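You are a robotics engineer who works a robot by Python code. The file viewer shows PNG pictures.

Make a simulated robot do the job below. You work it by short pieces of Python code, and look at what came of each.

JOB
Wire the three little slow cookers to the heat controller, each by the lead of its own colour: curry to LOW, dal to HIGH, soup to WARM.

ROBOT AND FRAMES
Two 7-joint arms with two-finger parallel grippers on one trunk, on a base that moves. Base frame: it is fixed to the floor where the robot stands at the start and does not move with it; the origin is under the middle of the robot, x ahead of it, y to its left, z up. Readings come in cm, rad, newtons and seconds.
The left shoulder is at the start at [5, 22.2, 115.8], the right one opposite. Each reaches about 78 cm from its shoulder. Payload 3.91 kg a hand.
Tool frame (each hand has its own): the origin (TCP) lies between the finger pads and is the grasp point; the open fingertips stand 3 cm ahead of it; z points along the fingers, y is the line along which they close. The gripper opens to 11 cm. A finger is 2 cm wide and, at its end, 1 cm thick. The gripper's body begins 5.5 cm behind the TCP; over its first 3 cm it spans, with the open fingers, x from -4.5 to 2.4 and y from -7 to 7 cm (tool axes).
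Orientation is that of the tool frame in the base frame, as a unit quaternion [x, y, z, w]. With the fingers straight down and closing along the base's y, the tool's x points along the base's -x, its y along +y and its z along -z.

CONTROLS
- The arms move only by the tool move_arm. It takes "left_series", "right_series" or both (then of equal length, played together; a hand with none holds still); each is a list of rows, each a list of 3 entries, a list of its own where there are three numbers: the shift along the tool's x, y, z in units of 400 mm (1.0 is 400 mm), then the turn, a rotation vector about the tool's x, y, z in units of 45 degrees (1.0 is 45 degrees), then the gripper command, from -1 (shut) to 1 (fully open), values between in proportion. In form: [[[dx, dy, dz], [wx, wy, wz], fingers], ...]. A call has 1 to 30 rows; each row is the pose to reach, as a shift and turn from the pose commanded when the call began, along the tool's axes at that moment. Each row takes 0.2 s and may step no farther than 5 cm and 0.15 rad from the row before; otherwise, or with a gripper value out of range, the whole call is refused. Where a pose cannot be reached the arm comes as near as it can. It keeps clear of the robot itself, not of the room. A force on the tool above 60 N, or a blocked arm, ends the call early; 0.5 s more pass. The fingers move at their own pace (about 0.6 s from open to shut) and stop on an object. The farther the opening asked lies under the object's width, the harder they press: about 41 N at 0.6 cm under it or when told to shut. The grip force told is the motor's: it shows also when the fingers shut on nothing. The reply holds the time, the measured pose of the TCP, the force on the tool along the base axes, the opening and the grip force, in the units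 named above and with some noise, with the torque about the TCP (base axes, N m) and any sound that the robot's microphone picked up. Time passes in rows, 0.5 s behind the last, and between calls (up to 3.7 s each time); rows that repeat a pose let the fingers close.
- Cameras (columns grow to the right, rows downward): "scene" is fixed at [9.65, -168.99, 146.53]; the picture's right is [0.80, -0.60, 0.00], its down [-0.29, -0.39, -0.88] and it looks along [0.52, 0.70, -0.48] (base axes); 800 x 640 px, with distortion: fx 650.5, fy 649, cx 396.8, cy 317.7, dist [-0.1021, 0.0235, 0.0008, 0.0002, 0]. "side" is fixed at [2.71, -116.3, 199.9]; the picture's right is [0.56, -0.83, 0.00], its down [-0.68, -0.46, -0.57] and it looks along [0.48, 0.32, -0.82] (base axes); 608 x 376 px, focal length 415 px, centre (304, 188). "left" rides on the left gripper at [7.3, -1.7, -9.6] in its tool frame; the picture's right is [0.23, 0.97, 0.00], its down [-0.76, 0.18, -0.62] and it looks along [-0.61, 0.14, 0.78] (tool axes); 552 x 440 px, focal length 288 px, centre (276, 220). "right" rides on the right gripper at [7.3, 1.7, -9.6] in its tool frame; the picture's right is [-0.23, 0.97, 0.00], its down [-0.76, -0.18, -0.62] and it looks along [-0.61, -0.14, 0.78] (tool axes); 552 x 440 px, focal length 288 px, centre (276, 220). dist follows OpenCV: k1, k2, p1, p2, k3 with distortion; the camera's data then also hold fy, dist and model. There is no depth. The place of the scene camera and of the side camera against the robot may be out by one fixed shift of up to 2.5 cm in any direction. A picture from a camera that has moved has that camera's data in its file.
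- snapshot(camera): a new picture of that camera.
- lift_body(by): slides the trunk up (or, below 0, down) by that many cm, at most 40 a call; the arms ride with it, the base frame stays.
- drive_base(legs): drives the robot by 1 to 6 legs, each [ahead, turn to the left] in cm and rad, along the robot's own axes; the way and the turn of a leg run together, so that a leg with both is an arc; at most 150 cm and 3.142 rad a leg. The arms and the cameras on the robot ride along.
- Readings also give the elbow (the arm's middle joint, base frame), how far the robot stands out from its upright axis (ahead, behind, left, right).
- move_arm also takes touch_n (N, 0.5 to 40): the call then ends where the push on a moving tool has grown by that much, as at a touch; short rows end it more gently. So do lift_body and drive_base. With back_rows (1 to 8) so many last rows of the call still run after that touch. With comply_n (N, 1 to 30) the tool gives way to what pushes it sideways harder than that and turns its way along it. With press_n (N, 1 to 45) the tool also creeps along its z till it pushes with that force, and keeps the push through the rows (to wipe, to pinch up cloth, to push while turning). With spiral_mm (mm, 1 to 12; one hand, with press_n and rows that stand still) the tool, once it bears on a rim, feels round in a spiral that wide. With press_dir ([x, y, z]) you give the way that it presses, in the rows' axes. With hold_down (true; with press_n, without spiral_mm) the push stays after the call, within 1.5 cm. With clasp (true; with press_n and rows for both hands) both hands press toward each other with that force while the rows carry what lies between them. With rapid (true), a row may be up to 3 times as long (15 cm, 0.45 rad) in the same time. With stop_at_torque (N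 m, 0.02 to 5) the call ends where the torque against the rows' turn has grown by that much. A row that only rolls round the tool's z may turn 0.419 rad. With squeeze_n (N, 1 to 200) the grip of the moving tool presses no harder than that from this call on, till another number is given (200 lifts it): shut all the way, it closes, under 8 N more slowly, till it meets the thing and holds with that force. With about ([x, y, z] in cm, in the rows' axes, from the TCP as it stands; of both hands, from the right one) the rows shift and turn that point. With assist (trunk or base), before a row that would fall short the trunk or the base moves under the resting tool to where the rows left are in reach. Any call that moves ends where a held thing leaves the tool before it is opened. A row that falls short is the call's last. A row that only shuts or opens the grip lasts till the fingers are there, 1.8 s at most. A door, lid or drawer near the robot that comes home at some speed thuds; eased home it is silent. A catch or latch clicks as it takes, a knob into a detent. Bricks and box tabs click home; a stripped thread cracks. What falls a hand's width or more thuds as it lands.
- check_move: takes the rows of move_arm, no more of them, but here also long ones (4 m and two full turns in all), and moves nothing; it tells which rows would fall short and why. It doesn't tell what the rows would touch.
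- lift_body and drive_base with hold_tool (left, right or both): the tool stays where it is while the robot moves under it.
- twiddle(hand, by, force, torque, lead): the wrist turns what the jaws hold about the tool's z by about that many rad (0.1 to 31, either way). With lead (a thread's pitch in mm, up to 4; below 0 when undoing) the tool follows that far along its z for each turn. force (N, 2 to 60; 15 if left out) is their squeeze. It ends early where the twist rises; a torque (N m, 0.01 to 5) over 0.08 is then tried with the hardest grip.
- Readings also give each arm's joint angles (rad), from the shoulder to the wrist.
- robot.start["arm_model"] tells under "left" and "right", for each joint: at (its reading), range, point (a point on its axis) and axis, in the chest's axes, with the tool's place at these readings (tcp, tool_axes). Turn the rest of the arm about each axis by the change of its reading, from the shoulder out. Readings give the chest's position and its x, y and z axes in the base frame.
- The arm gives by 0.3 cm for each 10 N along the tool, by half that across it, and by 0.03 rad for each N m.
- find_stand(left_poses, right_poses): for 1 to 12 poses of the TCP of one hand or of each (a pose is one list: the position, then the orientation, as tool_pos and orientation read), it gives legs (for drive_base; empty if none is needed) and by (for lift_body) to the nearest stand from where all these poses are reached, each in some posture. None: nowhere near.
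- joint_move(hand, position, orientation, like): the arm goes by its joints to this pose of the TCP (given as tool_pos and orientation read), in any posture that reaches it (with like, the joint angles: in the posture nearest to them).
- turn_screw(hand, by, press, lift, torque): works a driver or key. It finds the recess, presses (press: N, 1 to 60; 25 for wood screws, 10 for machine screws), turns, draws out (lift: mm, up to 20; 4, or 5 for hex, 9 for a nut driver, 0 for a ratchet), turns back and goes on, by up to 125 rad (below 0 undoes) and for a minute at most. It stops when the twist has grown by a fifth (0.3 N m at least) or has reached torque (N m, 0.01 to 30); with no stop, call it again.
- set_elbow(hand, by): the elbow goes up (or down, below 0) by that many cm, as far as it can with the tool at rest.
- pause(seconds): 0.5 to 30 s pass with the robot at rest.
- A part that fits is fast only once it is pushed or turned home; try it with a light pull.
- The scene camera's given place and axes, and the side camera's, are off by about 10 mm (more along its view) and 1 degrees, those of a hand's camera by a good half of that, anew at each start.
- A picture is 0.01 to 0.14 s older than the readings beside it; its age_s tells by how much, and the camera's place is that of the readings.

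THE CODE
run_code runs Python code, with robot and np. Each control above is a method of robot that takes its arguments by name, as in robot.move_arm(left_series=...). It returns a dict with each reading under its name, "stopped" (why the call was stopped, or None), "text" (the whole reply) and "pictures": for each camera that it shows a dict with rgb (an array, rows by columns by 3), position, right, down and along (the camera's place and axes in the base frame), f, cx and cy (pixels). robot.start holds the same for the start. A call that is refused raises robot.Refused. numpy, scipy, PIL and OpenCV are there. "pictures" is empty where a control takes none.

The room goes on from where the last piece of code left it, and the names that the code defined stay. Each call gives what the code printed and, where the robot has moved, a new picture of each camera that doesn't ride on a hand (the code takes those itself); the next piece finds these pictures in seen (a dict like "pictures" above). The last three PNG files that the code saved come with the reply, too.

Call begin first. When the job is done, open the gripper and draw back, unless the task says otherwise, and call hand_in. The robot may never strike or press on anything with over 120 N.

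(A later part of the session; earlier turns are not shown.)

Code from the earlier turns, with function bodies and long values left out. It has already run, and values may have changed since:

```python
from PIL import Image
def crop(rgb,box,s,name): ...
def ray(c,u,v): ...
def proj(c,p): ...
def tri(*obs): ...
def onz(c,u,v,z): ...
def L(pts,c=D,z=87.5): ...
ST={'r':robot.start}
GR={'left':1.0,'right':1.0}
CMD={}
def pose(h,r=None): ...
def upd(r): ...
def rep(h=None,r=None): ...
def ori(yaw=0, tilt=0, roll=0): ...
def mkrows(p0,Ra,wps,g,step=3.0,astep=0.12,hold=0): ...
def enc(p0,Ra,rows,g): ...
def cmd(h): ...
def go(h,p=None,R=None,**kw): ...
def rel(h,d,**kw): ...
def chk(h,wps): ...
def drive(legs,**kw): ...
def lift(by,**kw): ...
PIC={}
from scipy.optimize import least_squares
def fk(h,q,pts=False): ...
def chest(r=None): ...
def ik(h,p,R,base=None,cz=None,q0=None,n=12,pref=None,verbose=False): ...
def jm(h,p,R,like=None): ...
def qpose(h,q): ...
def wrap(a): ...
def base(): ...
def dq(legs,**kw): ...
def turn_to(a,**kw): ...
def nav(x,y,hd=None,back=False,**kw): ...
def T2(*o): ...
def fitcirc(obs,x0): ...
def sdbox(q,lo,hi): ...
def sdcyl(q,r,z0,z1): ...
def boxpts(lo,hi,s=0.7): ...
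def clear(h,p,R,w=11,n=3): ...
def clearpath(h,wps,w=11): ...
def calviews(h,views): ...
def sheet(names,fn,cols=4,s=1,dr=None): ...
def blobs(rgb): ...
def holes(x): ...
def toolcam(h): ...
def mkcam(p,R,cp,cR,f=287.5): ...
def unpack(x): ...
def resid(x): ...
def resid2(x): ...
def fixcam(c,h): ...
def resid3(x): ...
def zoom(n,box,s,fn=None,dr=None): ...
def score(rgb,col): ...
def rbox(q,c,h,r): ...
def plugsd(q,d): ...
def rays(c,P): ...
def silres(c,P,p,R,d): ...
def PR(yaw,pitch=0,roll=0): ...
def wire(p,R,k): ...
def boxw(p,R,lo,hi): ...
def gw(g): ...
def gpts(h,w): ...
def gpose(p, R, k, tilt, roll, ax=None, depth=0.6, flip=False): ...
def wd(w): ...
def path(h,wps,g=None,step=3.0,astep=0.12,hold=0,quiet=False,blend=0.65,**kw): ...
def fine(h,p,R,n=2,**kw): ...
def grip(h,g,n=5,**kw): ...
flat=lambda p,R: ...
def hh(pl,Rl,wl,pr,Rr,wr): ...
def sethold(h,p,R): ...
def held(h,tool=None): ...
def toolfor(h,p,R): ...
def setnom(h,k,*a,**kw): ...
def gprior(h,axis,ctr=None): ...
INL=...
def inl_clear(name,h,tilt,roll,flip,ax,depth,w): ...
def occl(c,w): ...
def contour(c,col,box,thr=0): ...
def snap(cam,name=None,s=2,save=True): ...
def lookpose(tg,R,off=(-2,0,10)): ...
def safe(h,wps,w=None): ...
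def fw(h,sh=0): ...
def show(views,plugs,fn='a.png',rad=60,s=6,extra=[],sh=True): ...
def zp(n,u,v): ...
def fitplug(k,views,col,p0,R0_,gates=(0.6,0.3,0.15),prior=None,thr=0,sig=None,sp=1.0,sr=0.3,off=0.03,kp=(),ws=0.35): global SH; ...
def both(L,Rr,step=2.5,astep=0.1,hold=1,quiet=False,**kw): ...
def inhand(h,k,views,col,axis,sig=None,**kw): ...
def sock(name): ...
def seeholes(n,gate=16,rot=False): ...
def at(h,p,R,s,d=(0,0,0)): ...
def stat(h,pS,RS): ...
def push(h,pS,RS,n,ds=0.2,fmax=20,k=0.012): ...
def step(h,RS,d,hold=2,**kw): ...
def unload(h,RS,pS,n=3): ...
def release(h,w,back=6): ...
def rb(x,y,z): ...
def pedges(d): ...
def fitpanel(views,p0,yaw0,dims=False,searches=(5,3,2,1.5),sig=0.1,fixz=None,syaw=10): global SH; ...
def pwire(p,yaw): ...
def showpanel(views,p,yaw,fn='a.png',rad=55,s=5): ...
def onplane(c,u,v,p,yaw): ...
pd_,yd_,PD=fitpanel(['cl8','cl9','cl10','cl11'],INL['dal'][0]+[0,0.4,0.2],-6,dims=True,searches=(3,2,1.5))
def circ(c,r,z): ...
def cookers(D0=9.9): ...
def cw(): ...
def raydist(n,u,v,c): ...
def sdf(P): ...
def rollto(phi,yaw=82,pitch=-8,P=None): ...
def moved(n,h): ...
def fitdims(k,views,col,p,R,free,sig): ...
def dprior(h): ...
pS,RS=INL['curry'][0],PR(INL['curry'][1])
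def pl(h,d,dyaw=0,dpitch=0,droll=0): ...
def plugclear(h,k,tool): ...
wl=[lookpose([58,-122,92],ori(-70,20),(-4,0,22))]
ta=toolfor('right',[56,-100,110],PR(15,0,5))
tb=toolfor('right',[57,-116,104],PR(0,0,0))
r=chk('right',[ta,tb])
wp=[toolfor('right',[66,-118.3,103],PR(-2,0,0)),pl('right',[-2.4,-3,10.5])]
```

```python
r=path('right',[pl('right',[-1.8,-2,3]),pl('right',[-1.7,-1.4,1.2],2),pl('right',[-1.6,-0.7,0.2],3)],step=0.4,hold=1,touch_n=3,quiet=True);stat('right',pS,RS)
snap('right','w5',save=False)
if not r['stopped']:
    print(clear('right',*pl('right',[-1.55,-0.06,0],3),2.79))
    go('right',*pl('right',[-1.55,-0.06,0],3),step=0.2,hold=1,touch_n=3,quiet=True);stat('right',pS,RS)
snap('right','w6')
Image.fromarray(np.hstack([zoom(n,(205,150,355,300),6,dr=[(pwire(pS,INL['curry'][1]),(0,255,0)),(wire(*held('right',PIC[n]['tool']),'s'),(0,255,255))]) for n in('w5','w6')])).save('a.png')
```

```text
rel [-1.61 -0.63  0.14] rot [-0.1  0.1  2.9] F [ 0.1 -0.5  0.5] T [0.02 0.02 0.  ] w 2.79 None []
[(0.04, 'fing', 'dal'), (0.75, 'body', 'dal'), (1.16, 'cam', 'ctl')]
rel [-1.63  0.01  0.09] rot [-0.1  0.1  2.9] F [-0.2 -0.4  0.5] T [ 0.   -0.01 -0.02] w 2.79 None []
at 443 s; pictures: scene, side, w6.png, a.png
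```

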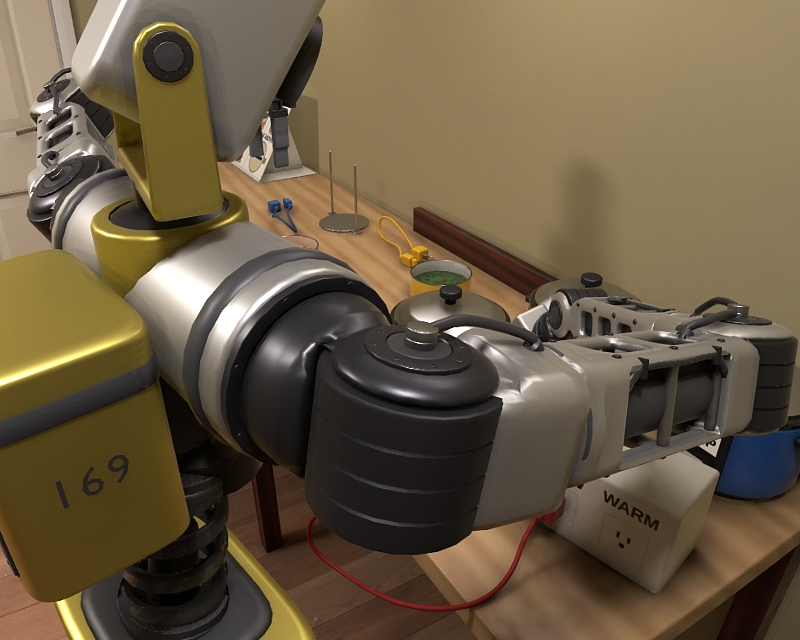

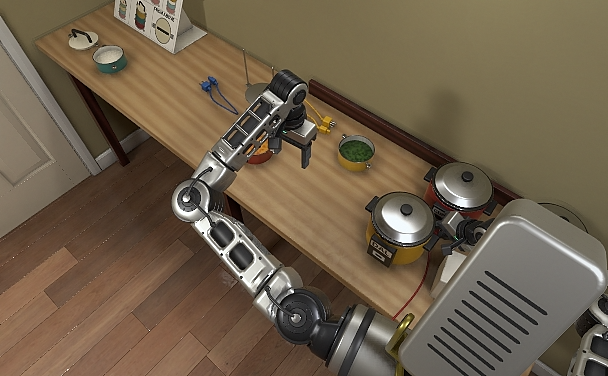

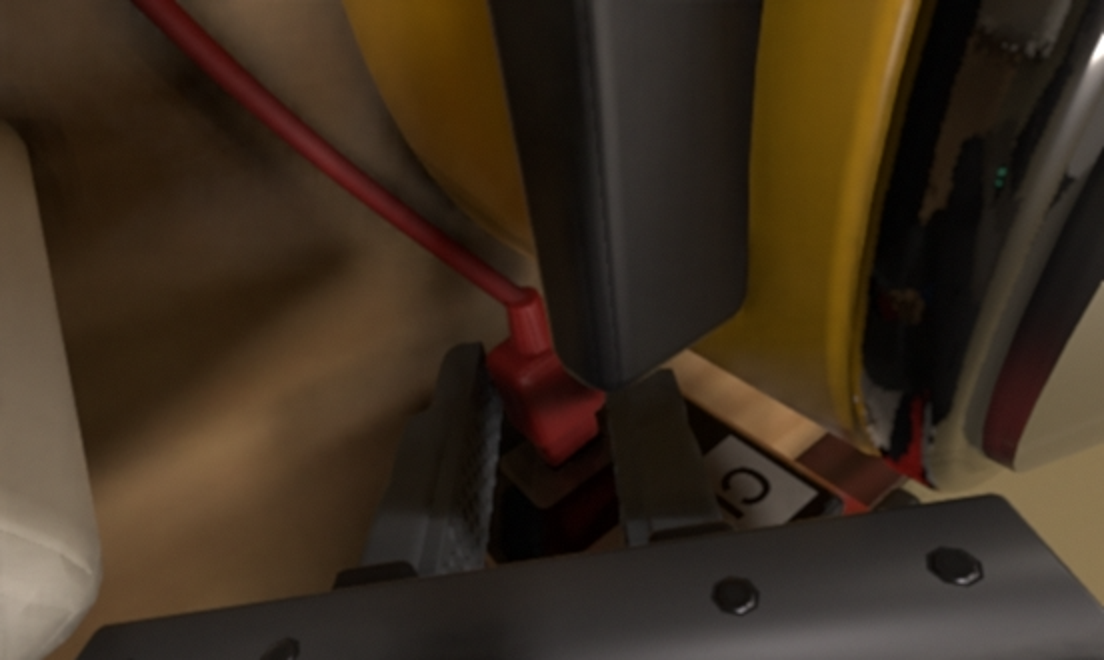

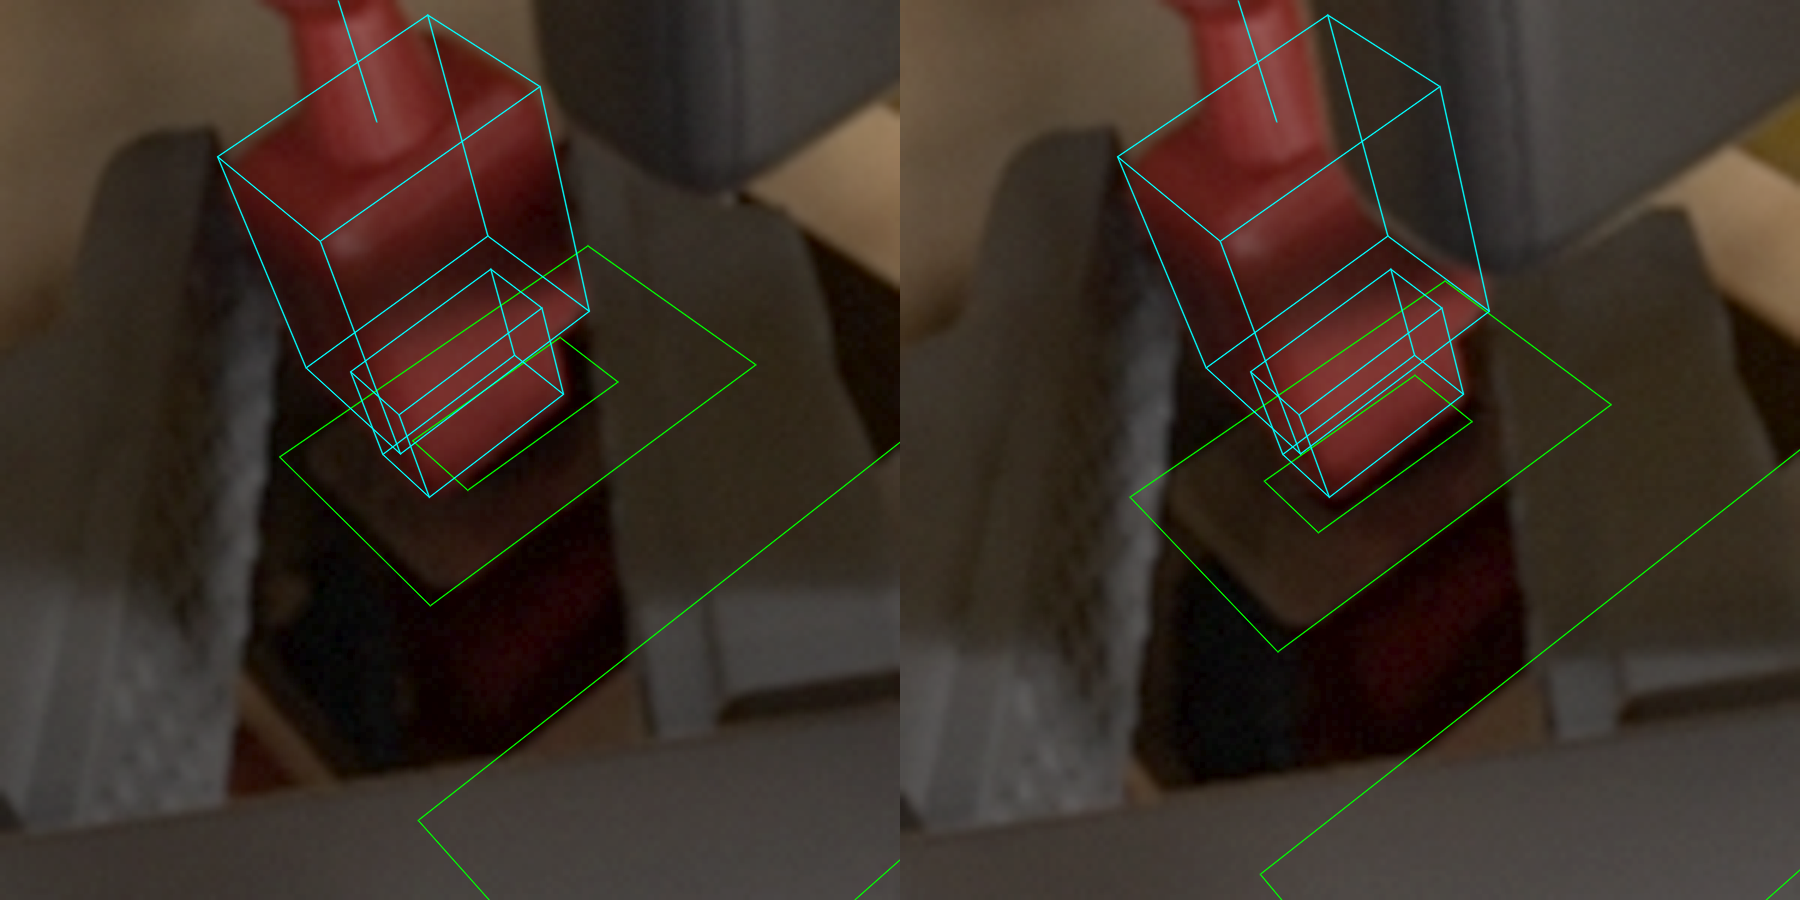

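```python
c=PIC['w6'];im=np.asarray(c['rgb'],float)
def bright(n,box,s,fn,gain=4,dr=None):
    c=dict(PIC[n]);c['rgb']=np.clip(np.asarray(c['rgb'],float)*gain,0,255);PIC['_']=c;return zoom('_',box,s,fn,dr)
bright('w6',(230,190,430,290),8,'a.png',2.5,[(pwire(pS,INL['curry'][1]),(0,255,0))])
```

```text
at 443 s; pictures: a.png
```

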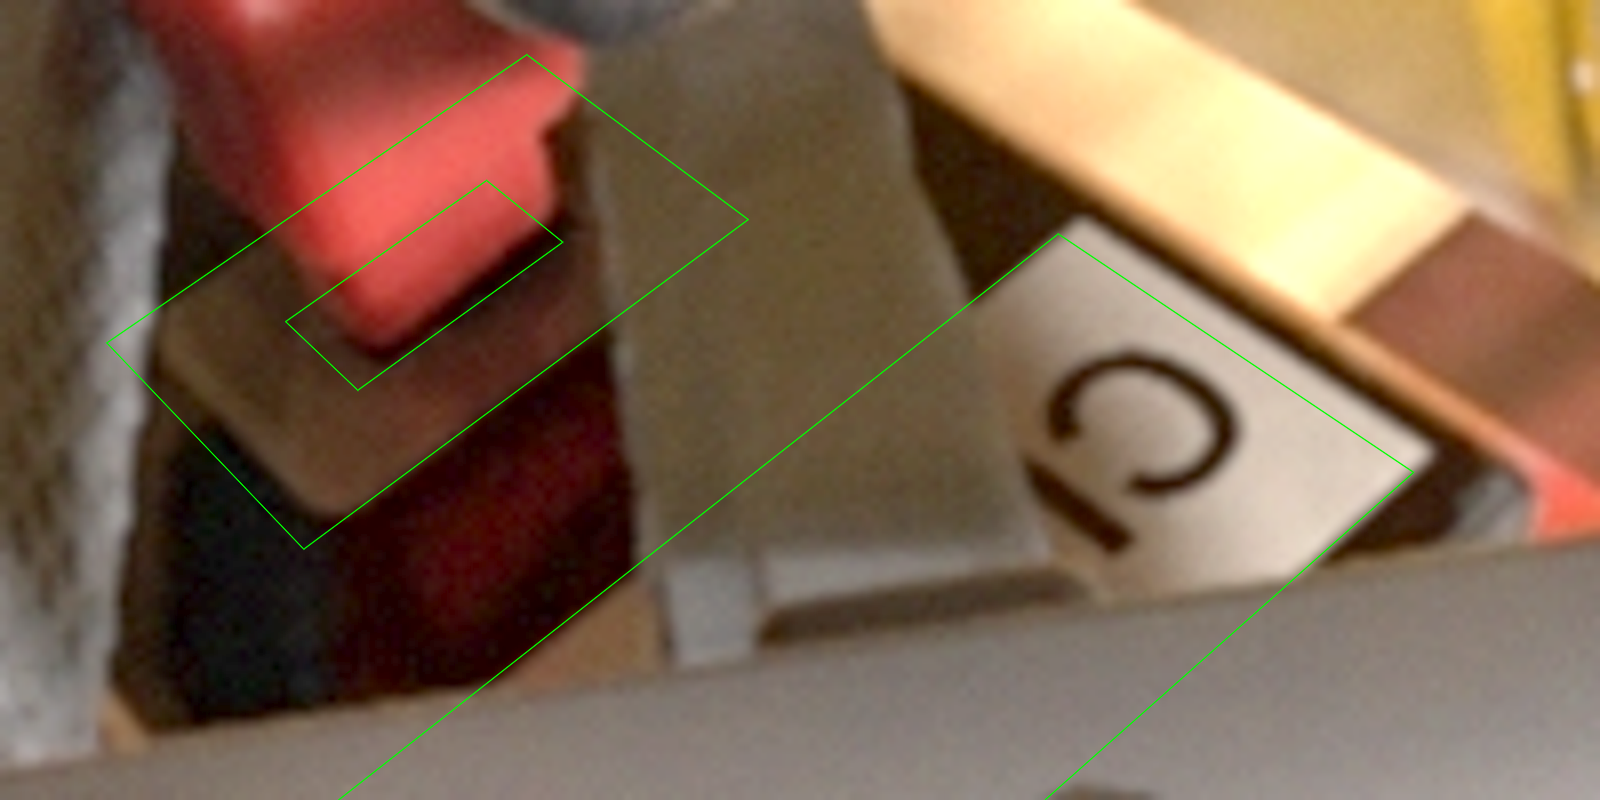

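```python
def solve_shift(n,pairs,sig=0.2):
    o=least_squares(lambda x:np.r_[np.concatenate([proj(PIC[n],pS+RS.apply(np.array(q)+x))-uv for q,uv in pairs])/0.5,x/sig],np.zeros(3));print('shift',o.x,o.fun.round(1));return o.x
zz=lambda u,v:np.array([230+u/8,190+v/8])
sh=solve_shift('w6',[([0,PD[4],PD[5]],zz(1080,215)),([0,PD[4],PD[6]],zz(1438,452)),([0,-PD[2],PD[3]],zz(322,530))])
p,R=held('right');tip=RS.inv().apply(p+R.apply([1.22,0,0])-pS)-sh;print('nose tip vs slot',tip)
```

```text
shift [-0.11  0.15  0.04] [-0.3 -0.   0.1 -0.   0.1  0.1 -0.5  0.8  0.2]
nose tip vs slot [-0.31 -0.08  0.05]
at 443 s; pictures: none, as the robot has not moved
```

```python
pS=pS+RS.apply(sh)
def turnabout(h,pt,Q,hold=1):
    p,R=cmd(h);p1=pt+Q.apply(p-pt);R1=Q*R
    rows=enc(p,R,mkrows(p,R,[(p1,R1)],0,0.15,0.02,hold),GR[h]);r=upd(robot.move_arm(**{h+'_series':rows}));CMD.pop(h,None);return r
step('right',RS,[0.15,0.08,-0.05]);stat('right',pS,RS)
p,R=held('right');turnabout('right',p+R.apply([1.22,0,0]),PR(-1.5));stat('right',pS,RS)
push('right',pS,RS,3,ds=0.15,fmax=5)
snap('right','w7',save=False);bright('w7',(210,140,340,280),7,'a.png',2.0,[(pwire(pS,INL['curry'][1]),(0,255,0))])
```

```text
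rel [-1.34 -0.17 -0.04] rot [-0.1  0.1  2.9] F [-1.   0.2 -0.1] T [-0.01 -0.04  0.01] w 2.79 None []
rel [-1.29 -0.14  0.05] rot [-0.2  0.1  1.5] F [-1.   0.   0.5] T [-0.02  0.01  0.04] w 2.79 None []
rel [-1.23  0.02  0.08] rot [-0.1 -0.1  1.6] F [-0.6 -2.5  2.1] T [-0.04 -0.01 -0.05] w 2.79 None []
rel [-1.19 -0.01  0.07] rot [0.  0.1 1.8] F [-3.3 -1.8  1.7] T [-0.02 -0.   -0.02] w 2.79 None []
rel [-0.87 -0.15  0.02] rot [-0.2  0.2  1.7] F [-5.2 -2.3 -0.1] T [-0.06  0.06  0.03] w 2.79 None []
at 448 s; pictures: scene, side, a.png
```

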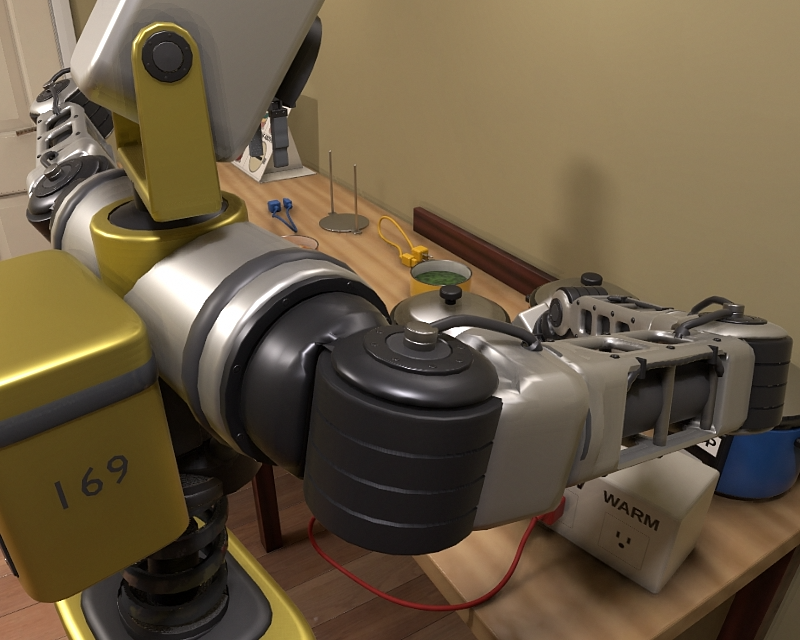

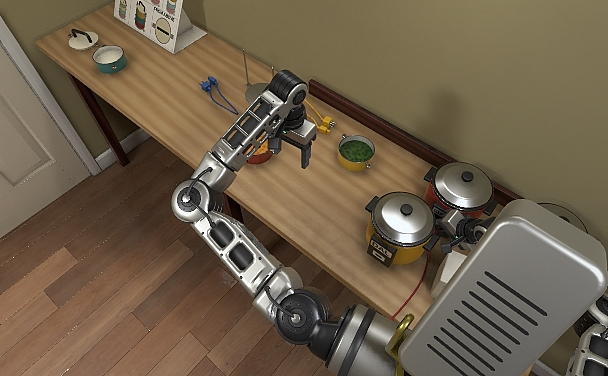

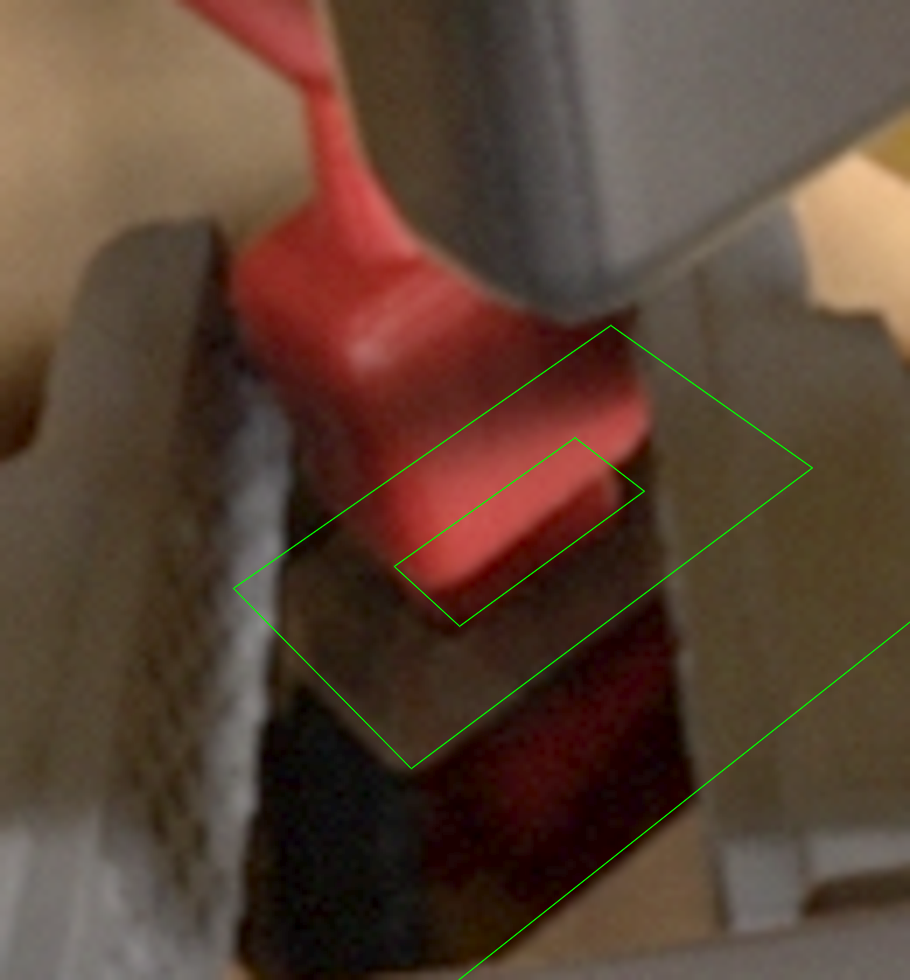

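```python
turnabout('right',pS,PR(-1.5));stat('right',pS,RS)
push('right',pS,RS,10,ds=0.18,fmax=19)
snap('right','w8',save=False);bright('w8',(210,140,340,280),7,'a.png',2.0,[(pwire(pS,INL['curry'][1]),(0,255,0))])
```

```text
rel [-1.12 -0.07  0.05] rot [0.6 0.2 0.3] F [-4.   0.5  1.7] T [0.03 0.02 0.03] w 2.79 None []
rel [-0.9  -0.14  0.08] rot [0.3 0.3 0.3] F [-5.1 -2.2  3. ] T [-0.01  0.02  0.  ] w 2.79 None []
rel [-0.67 -0.01  0.09] rot [0.5 0.4 0.3] F [-5.3  0.7  1.3] T [0.   0.09 0.05] w 2.79 None []
rel [-0.72 -0.12  0.14] rot [0.2 0.3 0.3] F [-6.4 -1.2  0.8] T [-0.02  0.07  0.04] w 2.79 None []
rel [-0.67 -0.12  0.14] rot [0.1 0.5 0.2] F [-9.9 -3.1  0.7] T [-0.02  0.12  0.02] w 2.79 None []
rel [-0.46 -0.18  0.21] rot [0.1 0.4 0.3] F [-11.8  -2.9   1.5] T [-0.    0.16  0.07] w 2.79 None []
rel [-0.43 -0.18  0.2 ] rot [0.2 0.5 0.4] F [-12.2  -2.5   1.3] T [-0.02  0.17  0.12] w 2.79 None []
rel [-0.38 -0.09  0.12] rot [0.1 0.7 0.6] F [-14.7  -2.4   1.5] T [-0.03  0.23  0.12] w 2.79 None []
rel [-0.09 -0.02  0.09] rot [0.1 0.5 0.5] F [-11.7  -1.3   0.6] T [0.01 0.14 0.11] w 2.79 None ['heard: snap']
rel [-0.07 -0.02  0.09] rot [0.2 0.7 0.6] F [-15.9   0.1   2. ] T [0.01 0.19 0.08] w 2.79 None []
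rel [-0.06 -0.02  0.09] rot [0.2 0.8 0.5] F [-15.9   0.3  -0.5] T [-0.02  0.22  0.07] w 2.79 None []
at 457 s; pictures: scene, side, a.png
```

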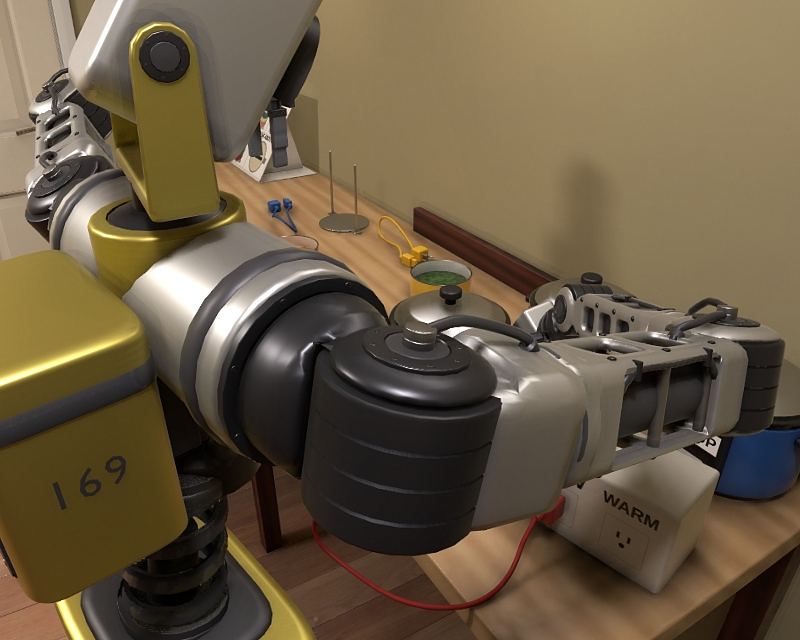

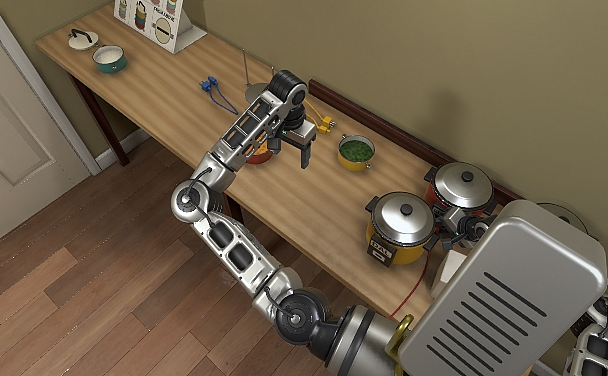

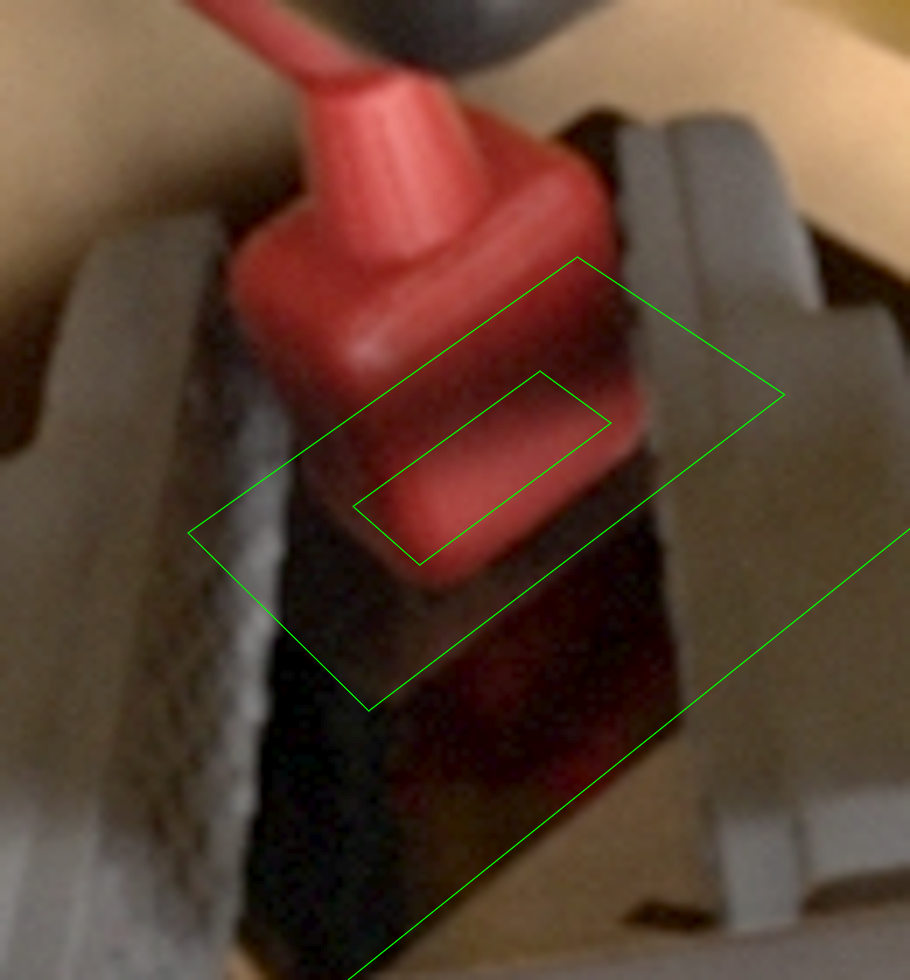

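```python
def seat(h,pS,RS,fmax=20):
    push(h,pS,RS,4,ds=0.15,fmax=fmax)
    for i in range(12):
        F=RS.inv().apply(ST['r'][h+'_contact_force'])
        r=step(h,RS,[-0.3 if F[0]<-6 else -0.13,np.clip(.015*F[1],-.06,.06),np.clip(.015*F[2],-.06,.06)])
        if RS.inv().apply(r[h+'_contact_force'])[0]>2.8: break
    print('pull:',end=' ');stat(h,pS,RS);unload(h,RS,pS)
seat('right',pS,RS,19)
p,R=pose('right')
for d in([0,0,0],[-0.3,-0.7,1.0],[-0.6,-1.4,2.2],[-0.8,-2.2,4],[-1,-2.6,7],[-1,-3,12]):
    print(d,clear('right',p+d,R,3.5,4))
```

```text
rel [ 0.01 -0.07  0.08] rot [0.  1.2 0.6] F [-21.4  -3.1   1.9] T [0.   0.24 0.08] w 2.79 None []
pull: rel [ 0.   -0.01  0.09] rot [ 0.1 -0.3 -0.1] F [5.3 3.1 0.4] T [-0.02  0.01  0.02] w 2.79 None []
rel [-0.   -0.01  0.1 ] rot [ 0.   0.2 -0. ] F [ 0.6 -0.4 -1.2] T [-0.04  0.15  0.  ] w 2.79 None []
[0, 0, 0] [(0.37, 'fing', 'curry'), (0.62, 'body', 'curry'), (0.95, 'fing', 'dal'), (1.01, 'body', 'dal')]
[-0.3, -0.7, 1.0] [(0.62, 'fing', 'curry'), (1.15, 'fing', 'dal'), (1.4, 'body', 'curry'), (2.05, 'cam', 'ctl')]
[-0.6, -1.4, 2.2] [(0.86, 'fing', 'curry'), (1.4, 'fing', 'dal'), (2.55, 'body', 'curry'), (2.58, 'body', 'ctl')]
[-0.8, -2.2, 4] [(1.0, 'fing', 'curry'), (1.84, 'fing', 'dal'), (2.95, 'body', 'ctl'), (4.09, 'body', 'curry')]
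[-1, -2.6, 7] [(1.2, 'fing', 'curry'), (2.17, 'fing', 'dal'), (4.22, 'body', 'ctl'), (5.94, 'fing', 'ctl')]
[-1, -3, 12] [(3.75, 'fing', 'curry'), (5.0, 'fing', 'dal'), (7.85, 'fing', 'ctl'), (8.59, 'body', 'ctl')]
at 467 s; pictures: scene, side
```

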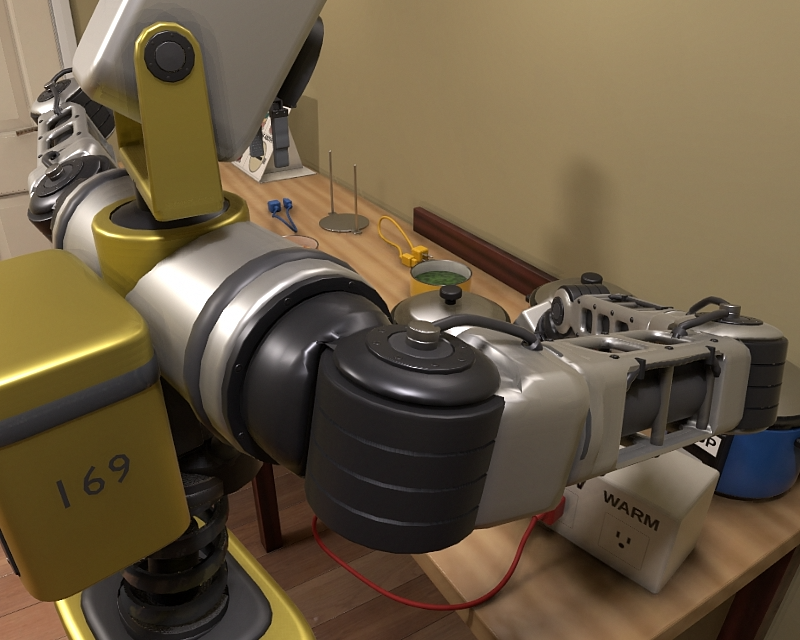

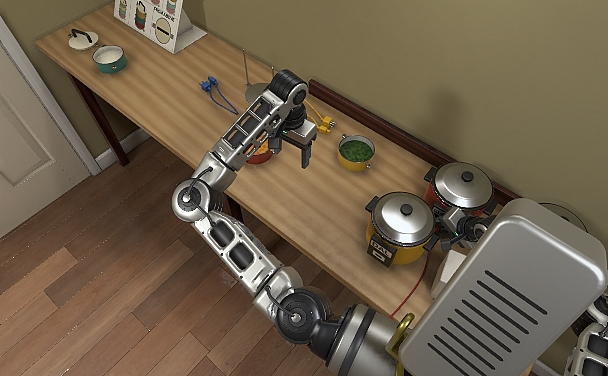

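```python
def openonly(h,w):
    GR[h]=wd(w);r=upd(robot.move_arm(**{h+'_series':[[[0,0,0],[0,0,0],float(GR[h])]]*4}));CMD.pop(h,None);return r
openonly('right',3.6);stat('right',pS,RS)
p,R=pose('right')
path('right',[(p+d,R) for d in([-0.3,-0.7,1.0],[-0.6,-1.5,2.2],[-0.8,-2.3,4],[-1,-2.7,7],[-1.5,-3,14])],step=0.5,touch_n=4,hold=1)
snap('right','w9')
```

```text
rel [-0.15 -0.02  0.26] rot [ 0.4 -0.  -0.1] F [-0.9 -0.3 -0.5] T [ 0.   -0.01 -0.02] w 3.59 None []
right p [  72.82 -118.76  107.68] x [-0.97  0.2  -0.16] z [ 0.25  0.55 -0.8 ] F [-0.3, 0.1, -0.5] T [0.02, 0.01, -0.03] w 3.59 g 0.1
  t 475.8 stopped None base [19.5, -125.42, 0.083] chest [19.44, -125.27, 124.33]
   ["right joints allow a turn about the tool's z of: [1.745, -4.189]"]
at 476 s; pictures: scene, side, w9.png
```

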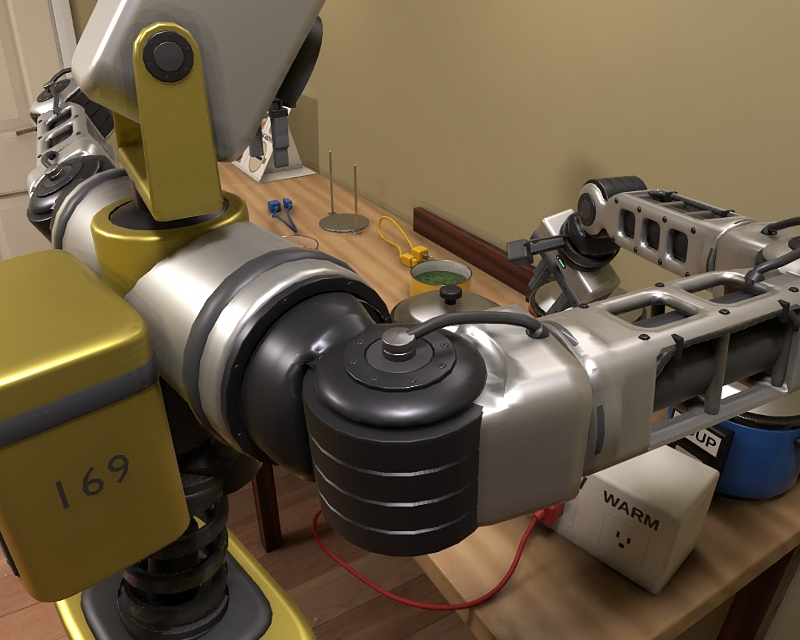

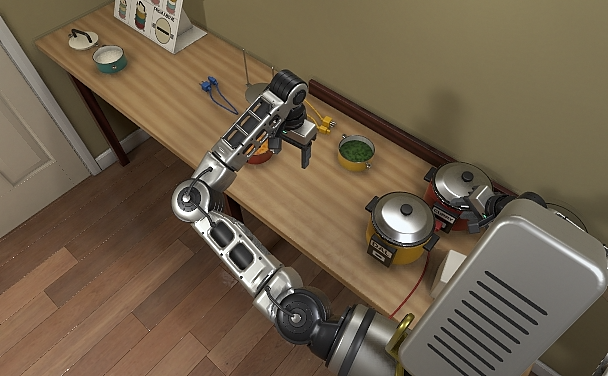

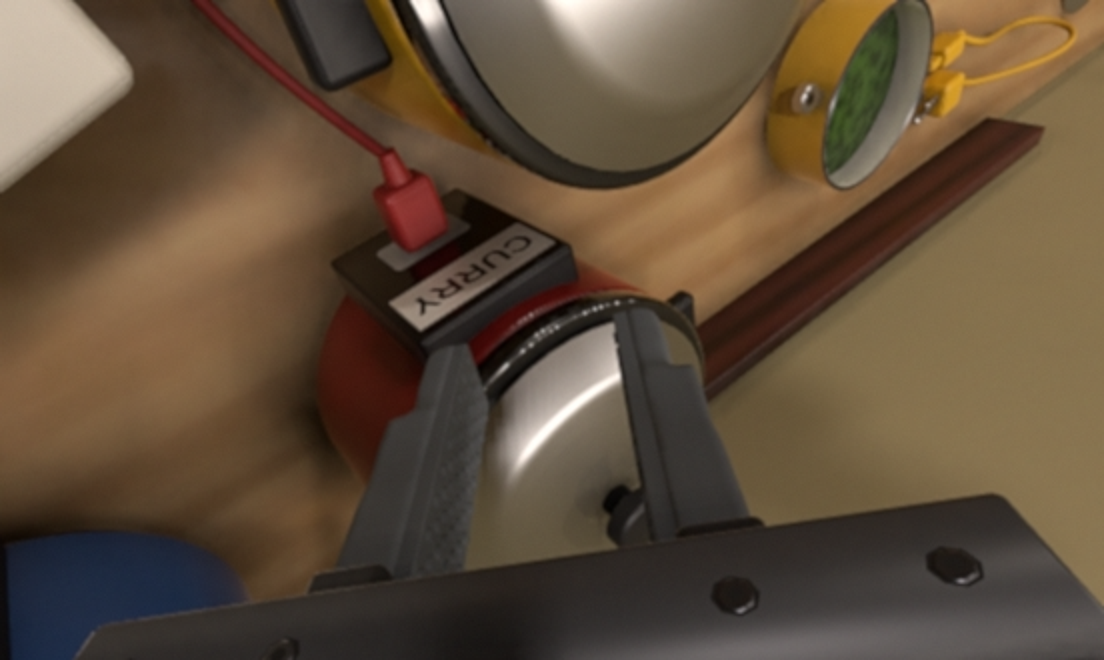

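```python
tg=INL['soup'][0]+[0,0,2]
go('right',[68,-128,112],ori(0,5),g=1,quiet=True)
for i,(R,off) in enumerate(((ori(-5,5),(-4,0,13)),(ori(35,10),(-4,0,13)),(ori(-35,10),(-4,0,13)))):
    wp=[lookpose(tg,R,off)];s=safe('right',wp);print(wp[0][0],s)
    if s[0][0]>1.2 and s[1][0]>3: path('right',wp,hold=1,quiet=True);snap('right',f'u{i}',save=False)
VS=[n for n in('u0','u1','u2') if n in PIC]+['s1','s4']
pu_,yu_,_=fitpanel(VS,INL['soup'][0],-6.6,searches=(3,2,1.5),fixz=91.36);INL['soup']=(pu_,yu_);cookers(9.75)
showpanel(VS[:3],pu_,yu_,rad=55,s=5)
path('right',[(cmd('right')[0]+[-3,0,8],cmd('right')[1]),([55,-152,118],ori(0,0))],quiet=True)
go('left',[54,-96,118],ori(0,0),g=1,quiet=True)
dq([[-20,0]]);rep()
```

```text
[  71.14 -140.08  105.99] ((4.77, 'fing', 'ctl'), (42.12, 'fing', 'fing'))
[  71.16 -144.08  105.5 ] ((4.12, 'fing', 'ctl'), (53.6, 'body', 'wrist'))
[  71.16 -136.97  105.5 ] ((4.05, 'fing', 'ctl'), (44.75, 'fing', 'cam'))
['u0', 'u1', 'u2', 's1', 's4'] p [  76.2  -140.52   91.41] yaw -6.49 n [72, 72, 72, 72, 60] cost 51.6 dims  sh [-0.05  0.03  0.01 -0.01  0.02 -0.03  0.02 -0.05  0.02  0.03  0.05  0.12  0.01 -0.05  0.08]
left p [ 33.77 -97.92 117.95] x [-1. -0. -0.] z [ 0.  0. -1.] F [0.2, -0.5, 0.0] T [-0.02, -0.01, 0.0] w 11.02 g 0.1
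right p [  34.99 -153.73  118.15] x [-1. -0. -0.] z [-0.  0. -1.] F [-1.0, -0.1, 0.2] T [0.0, -0.04, 0.0] w 10.98 g 0.0
  t 489.6 stopped None base [-0.53, -126.82, 0.084] chest [-0.53, -127.08, 124.37]
at 490 s; pictures: scene, side, a.png
```

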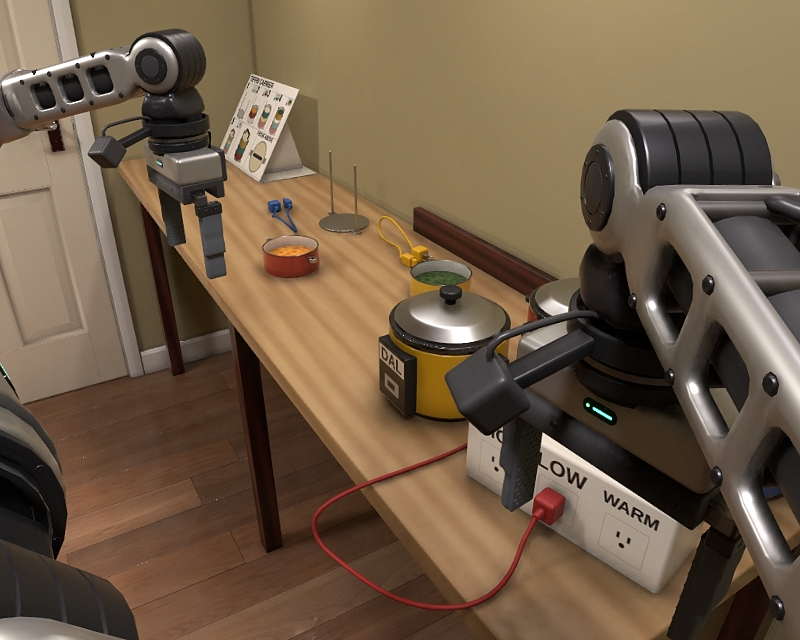

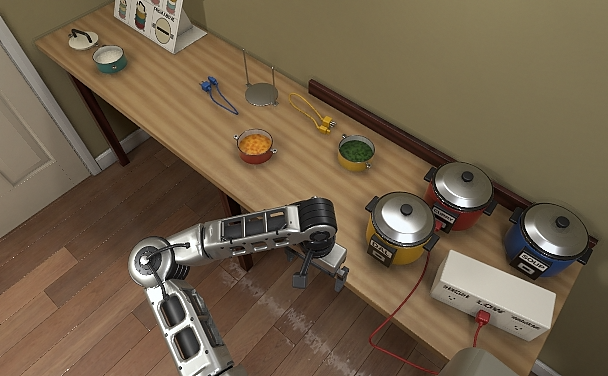

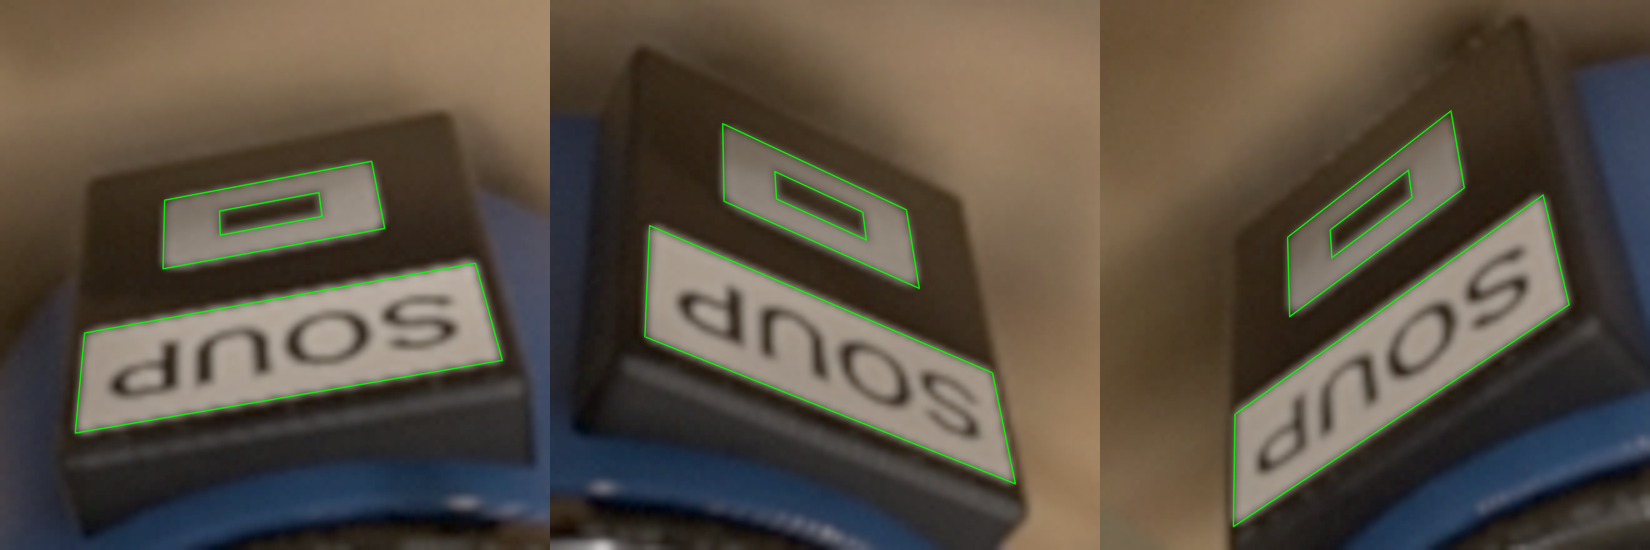

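```python
for b in([22,-64,-0.9],[24,-62,-1.0],[25,-66,-0.8]):
    print(b);ik('left',[92,-64,90.7],ori(-103,0),base=b,cz=118,verbose=True,n=0,q0=[1.2,0.5,-1.4,0.8,1.5,-1.4,0])
nav(7,-42)
turn_to(-0.9);dq([[26,0]]);rep();print(ST['r']['stands out'])
```

```text
[22, -64, -0.9]
   0.0018 [ 1.19  1.26 -1.33  1.16  1.51 -1.41 -1.  ] elbow [ 70.7  -45.06 114.34]
[24, -62, -1.0]
   0.0016 [ 0.98  1.43 -1.17  1.34  1.53 -1.38 -0.89] elbow [ 72.93 -43.04 115.28]
[25, -66, -0.8]
   0.0019 [ 1.24  1.21 -1.38  1.28  1.5  -1.42 -0.93] elbow [ 72.09 -43.59 114.3 ]
base [  6.71 -40.71   1.48]
left p [ 65.6  -74.43 117.84] x [-0.55  0.84  0.  ] z [-0.  0. -1.] F [-0.7, -0.4, 0.3] T [0.03, 0.05, 0.01] w 11.02 g 0.1
right p [  19.18 -105.54  117.99] x [-0.54  0.84 -0.  ] z [ 0.  0. -1.] F [1.1, 0.1, -0.1] T [-0.03, 0.04, 0.0] w 10.98 g 0.1
  t 506.4 stopped None base [22.24, -60.97, -0.914] chest [22.49, -61.15, 124.3]
[41.7, 29.3, 54.1, 56.5]
at 506 s; pictures: scene, side
```

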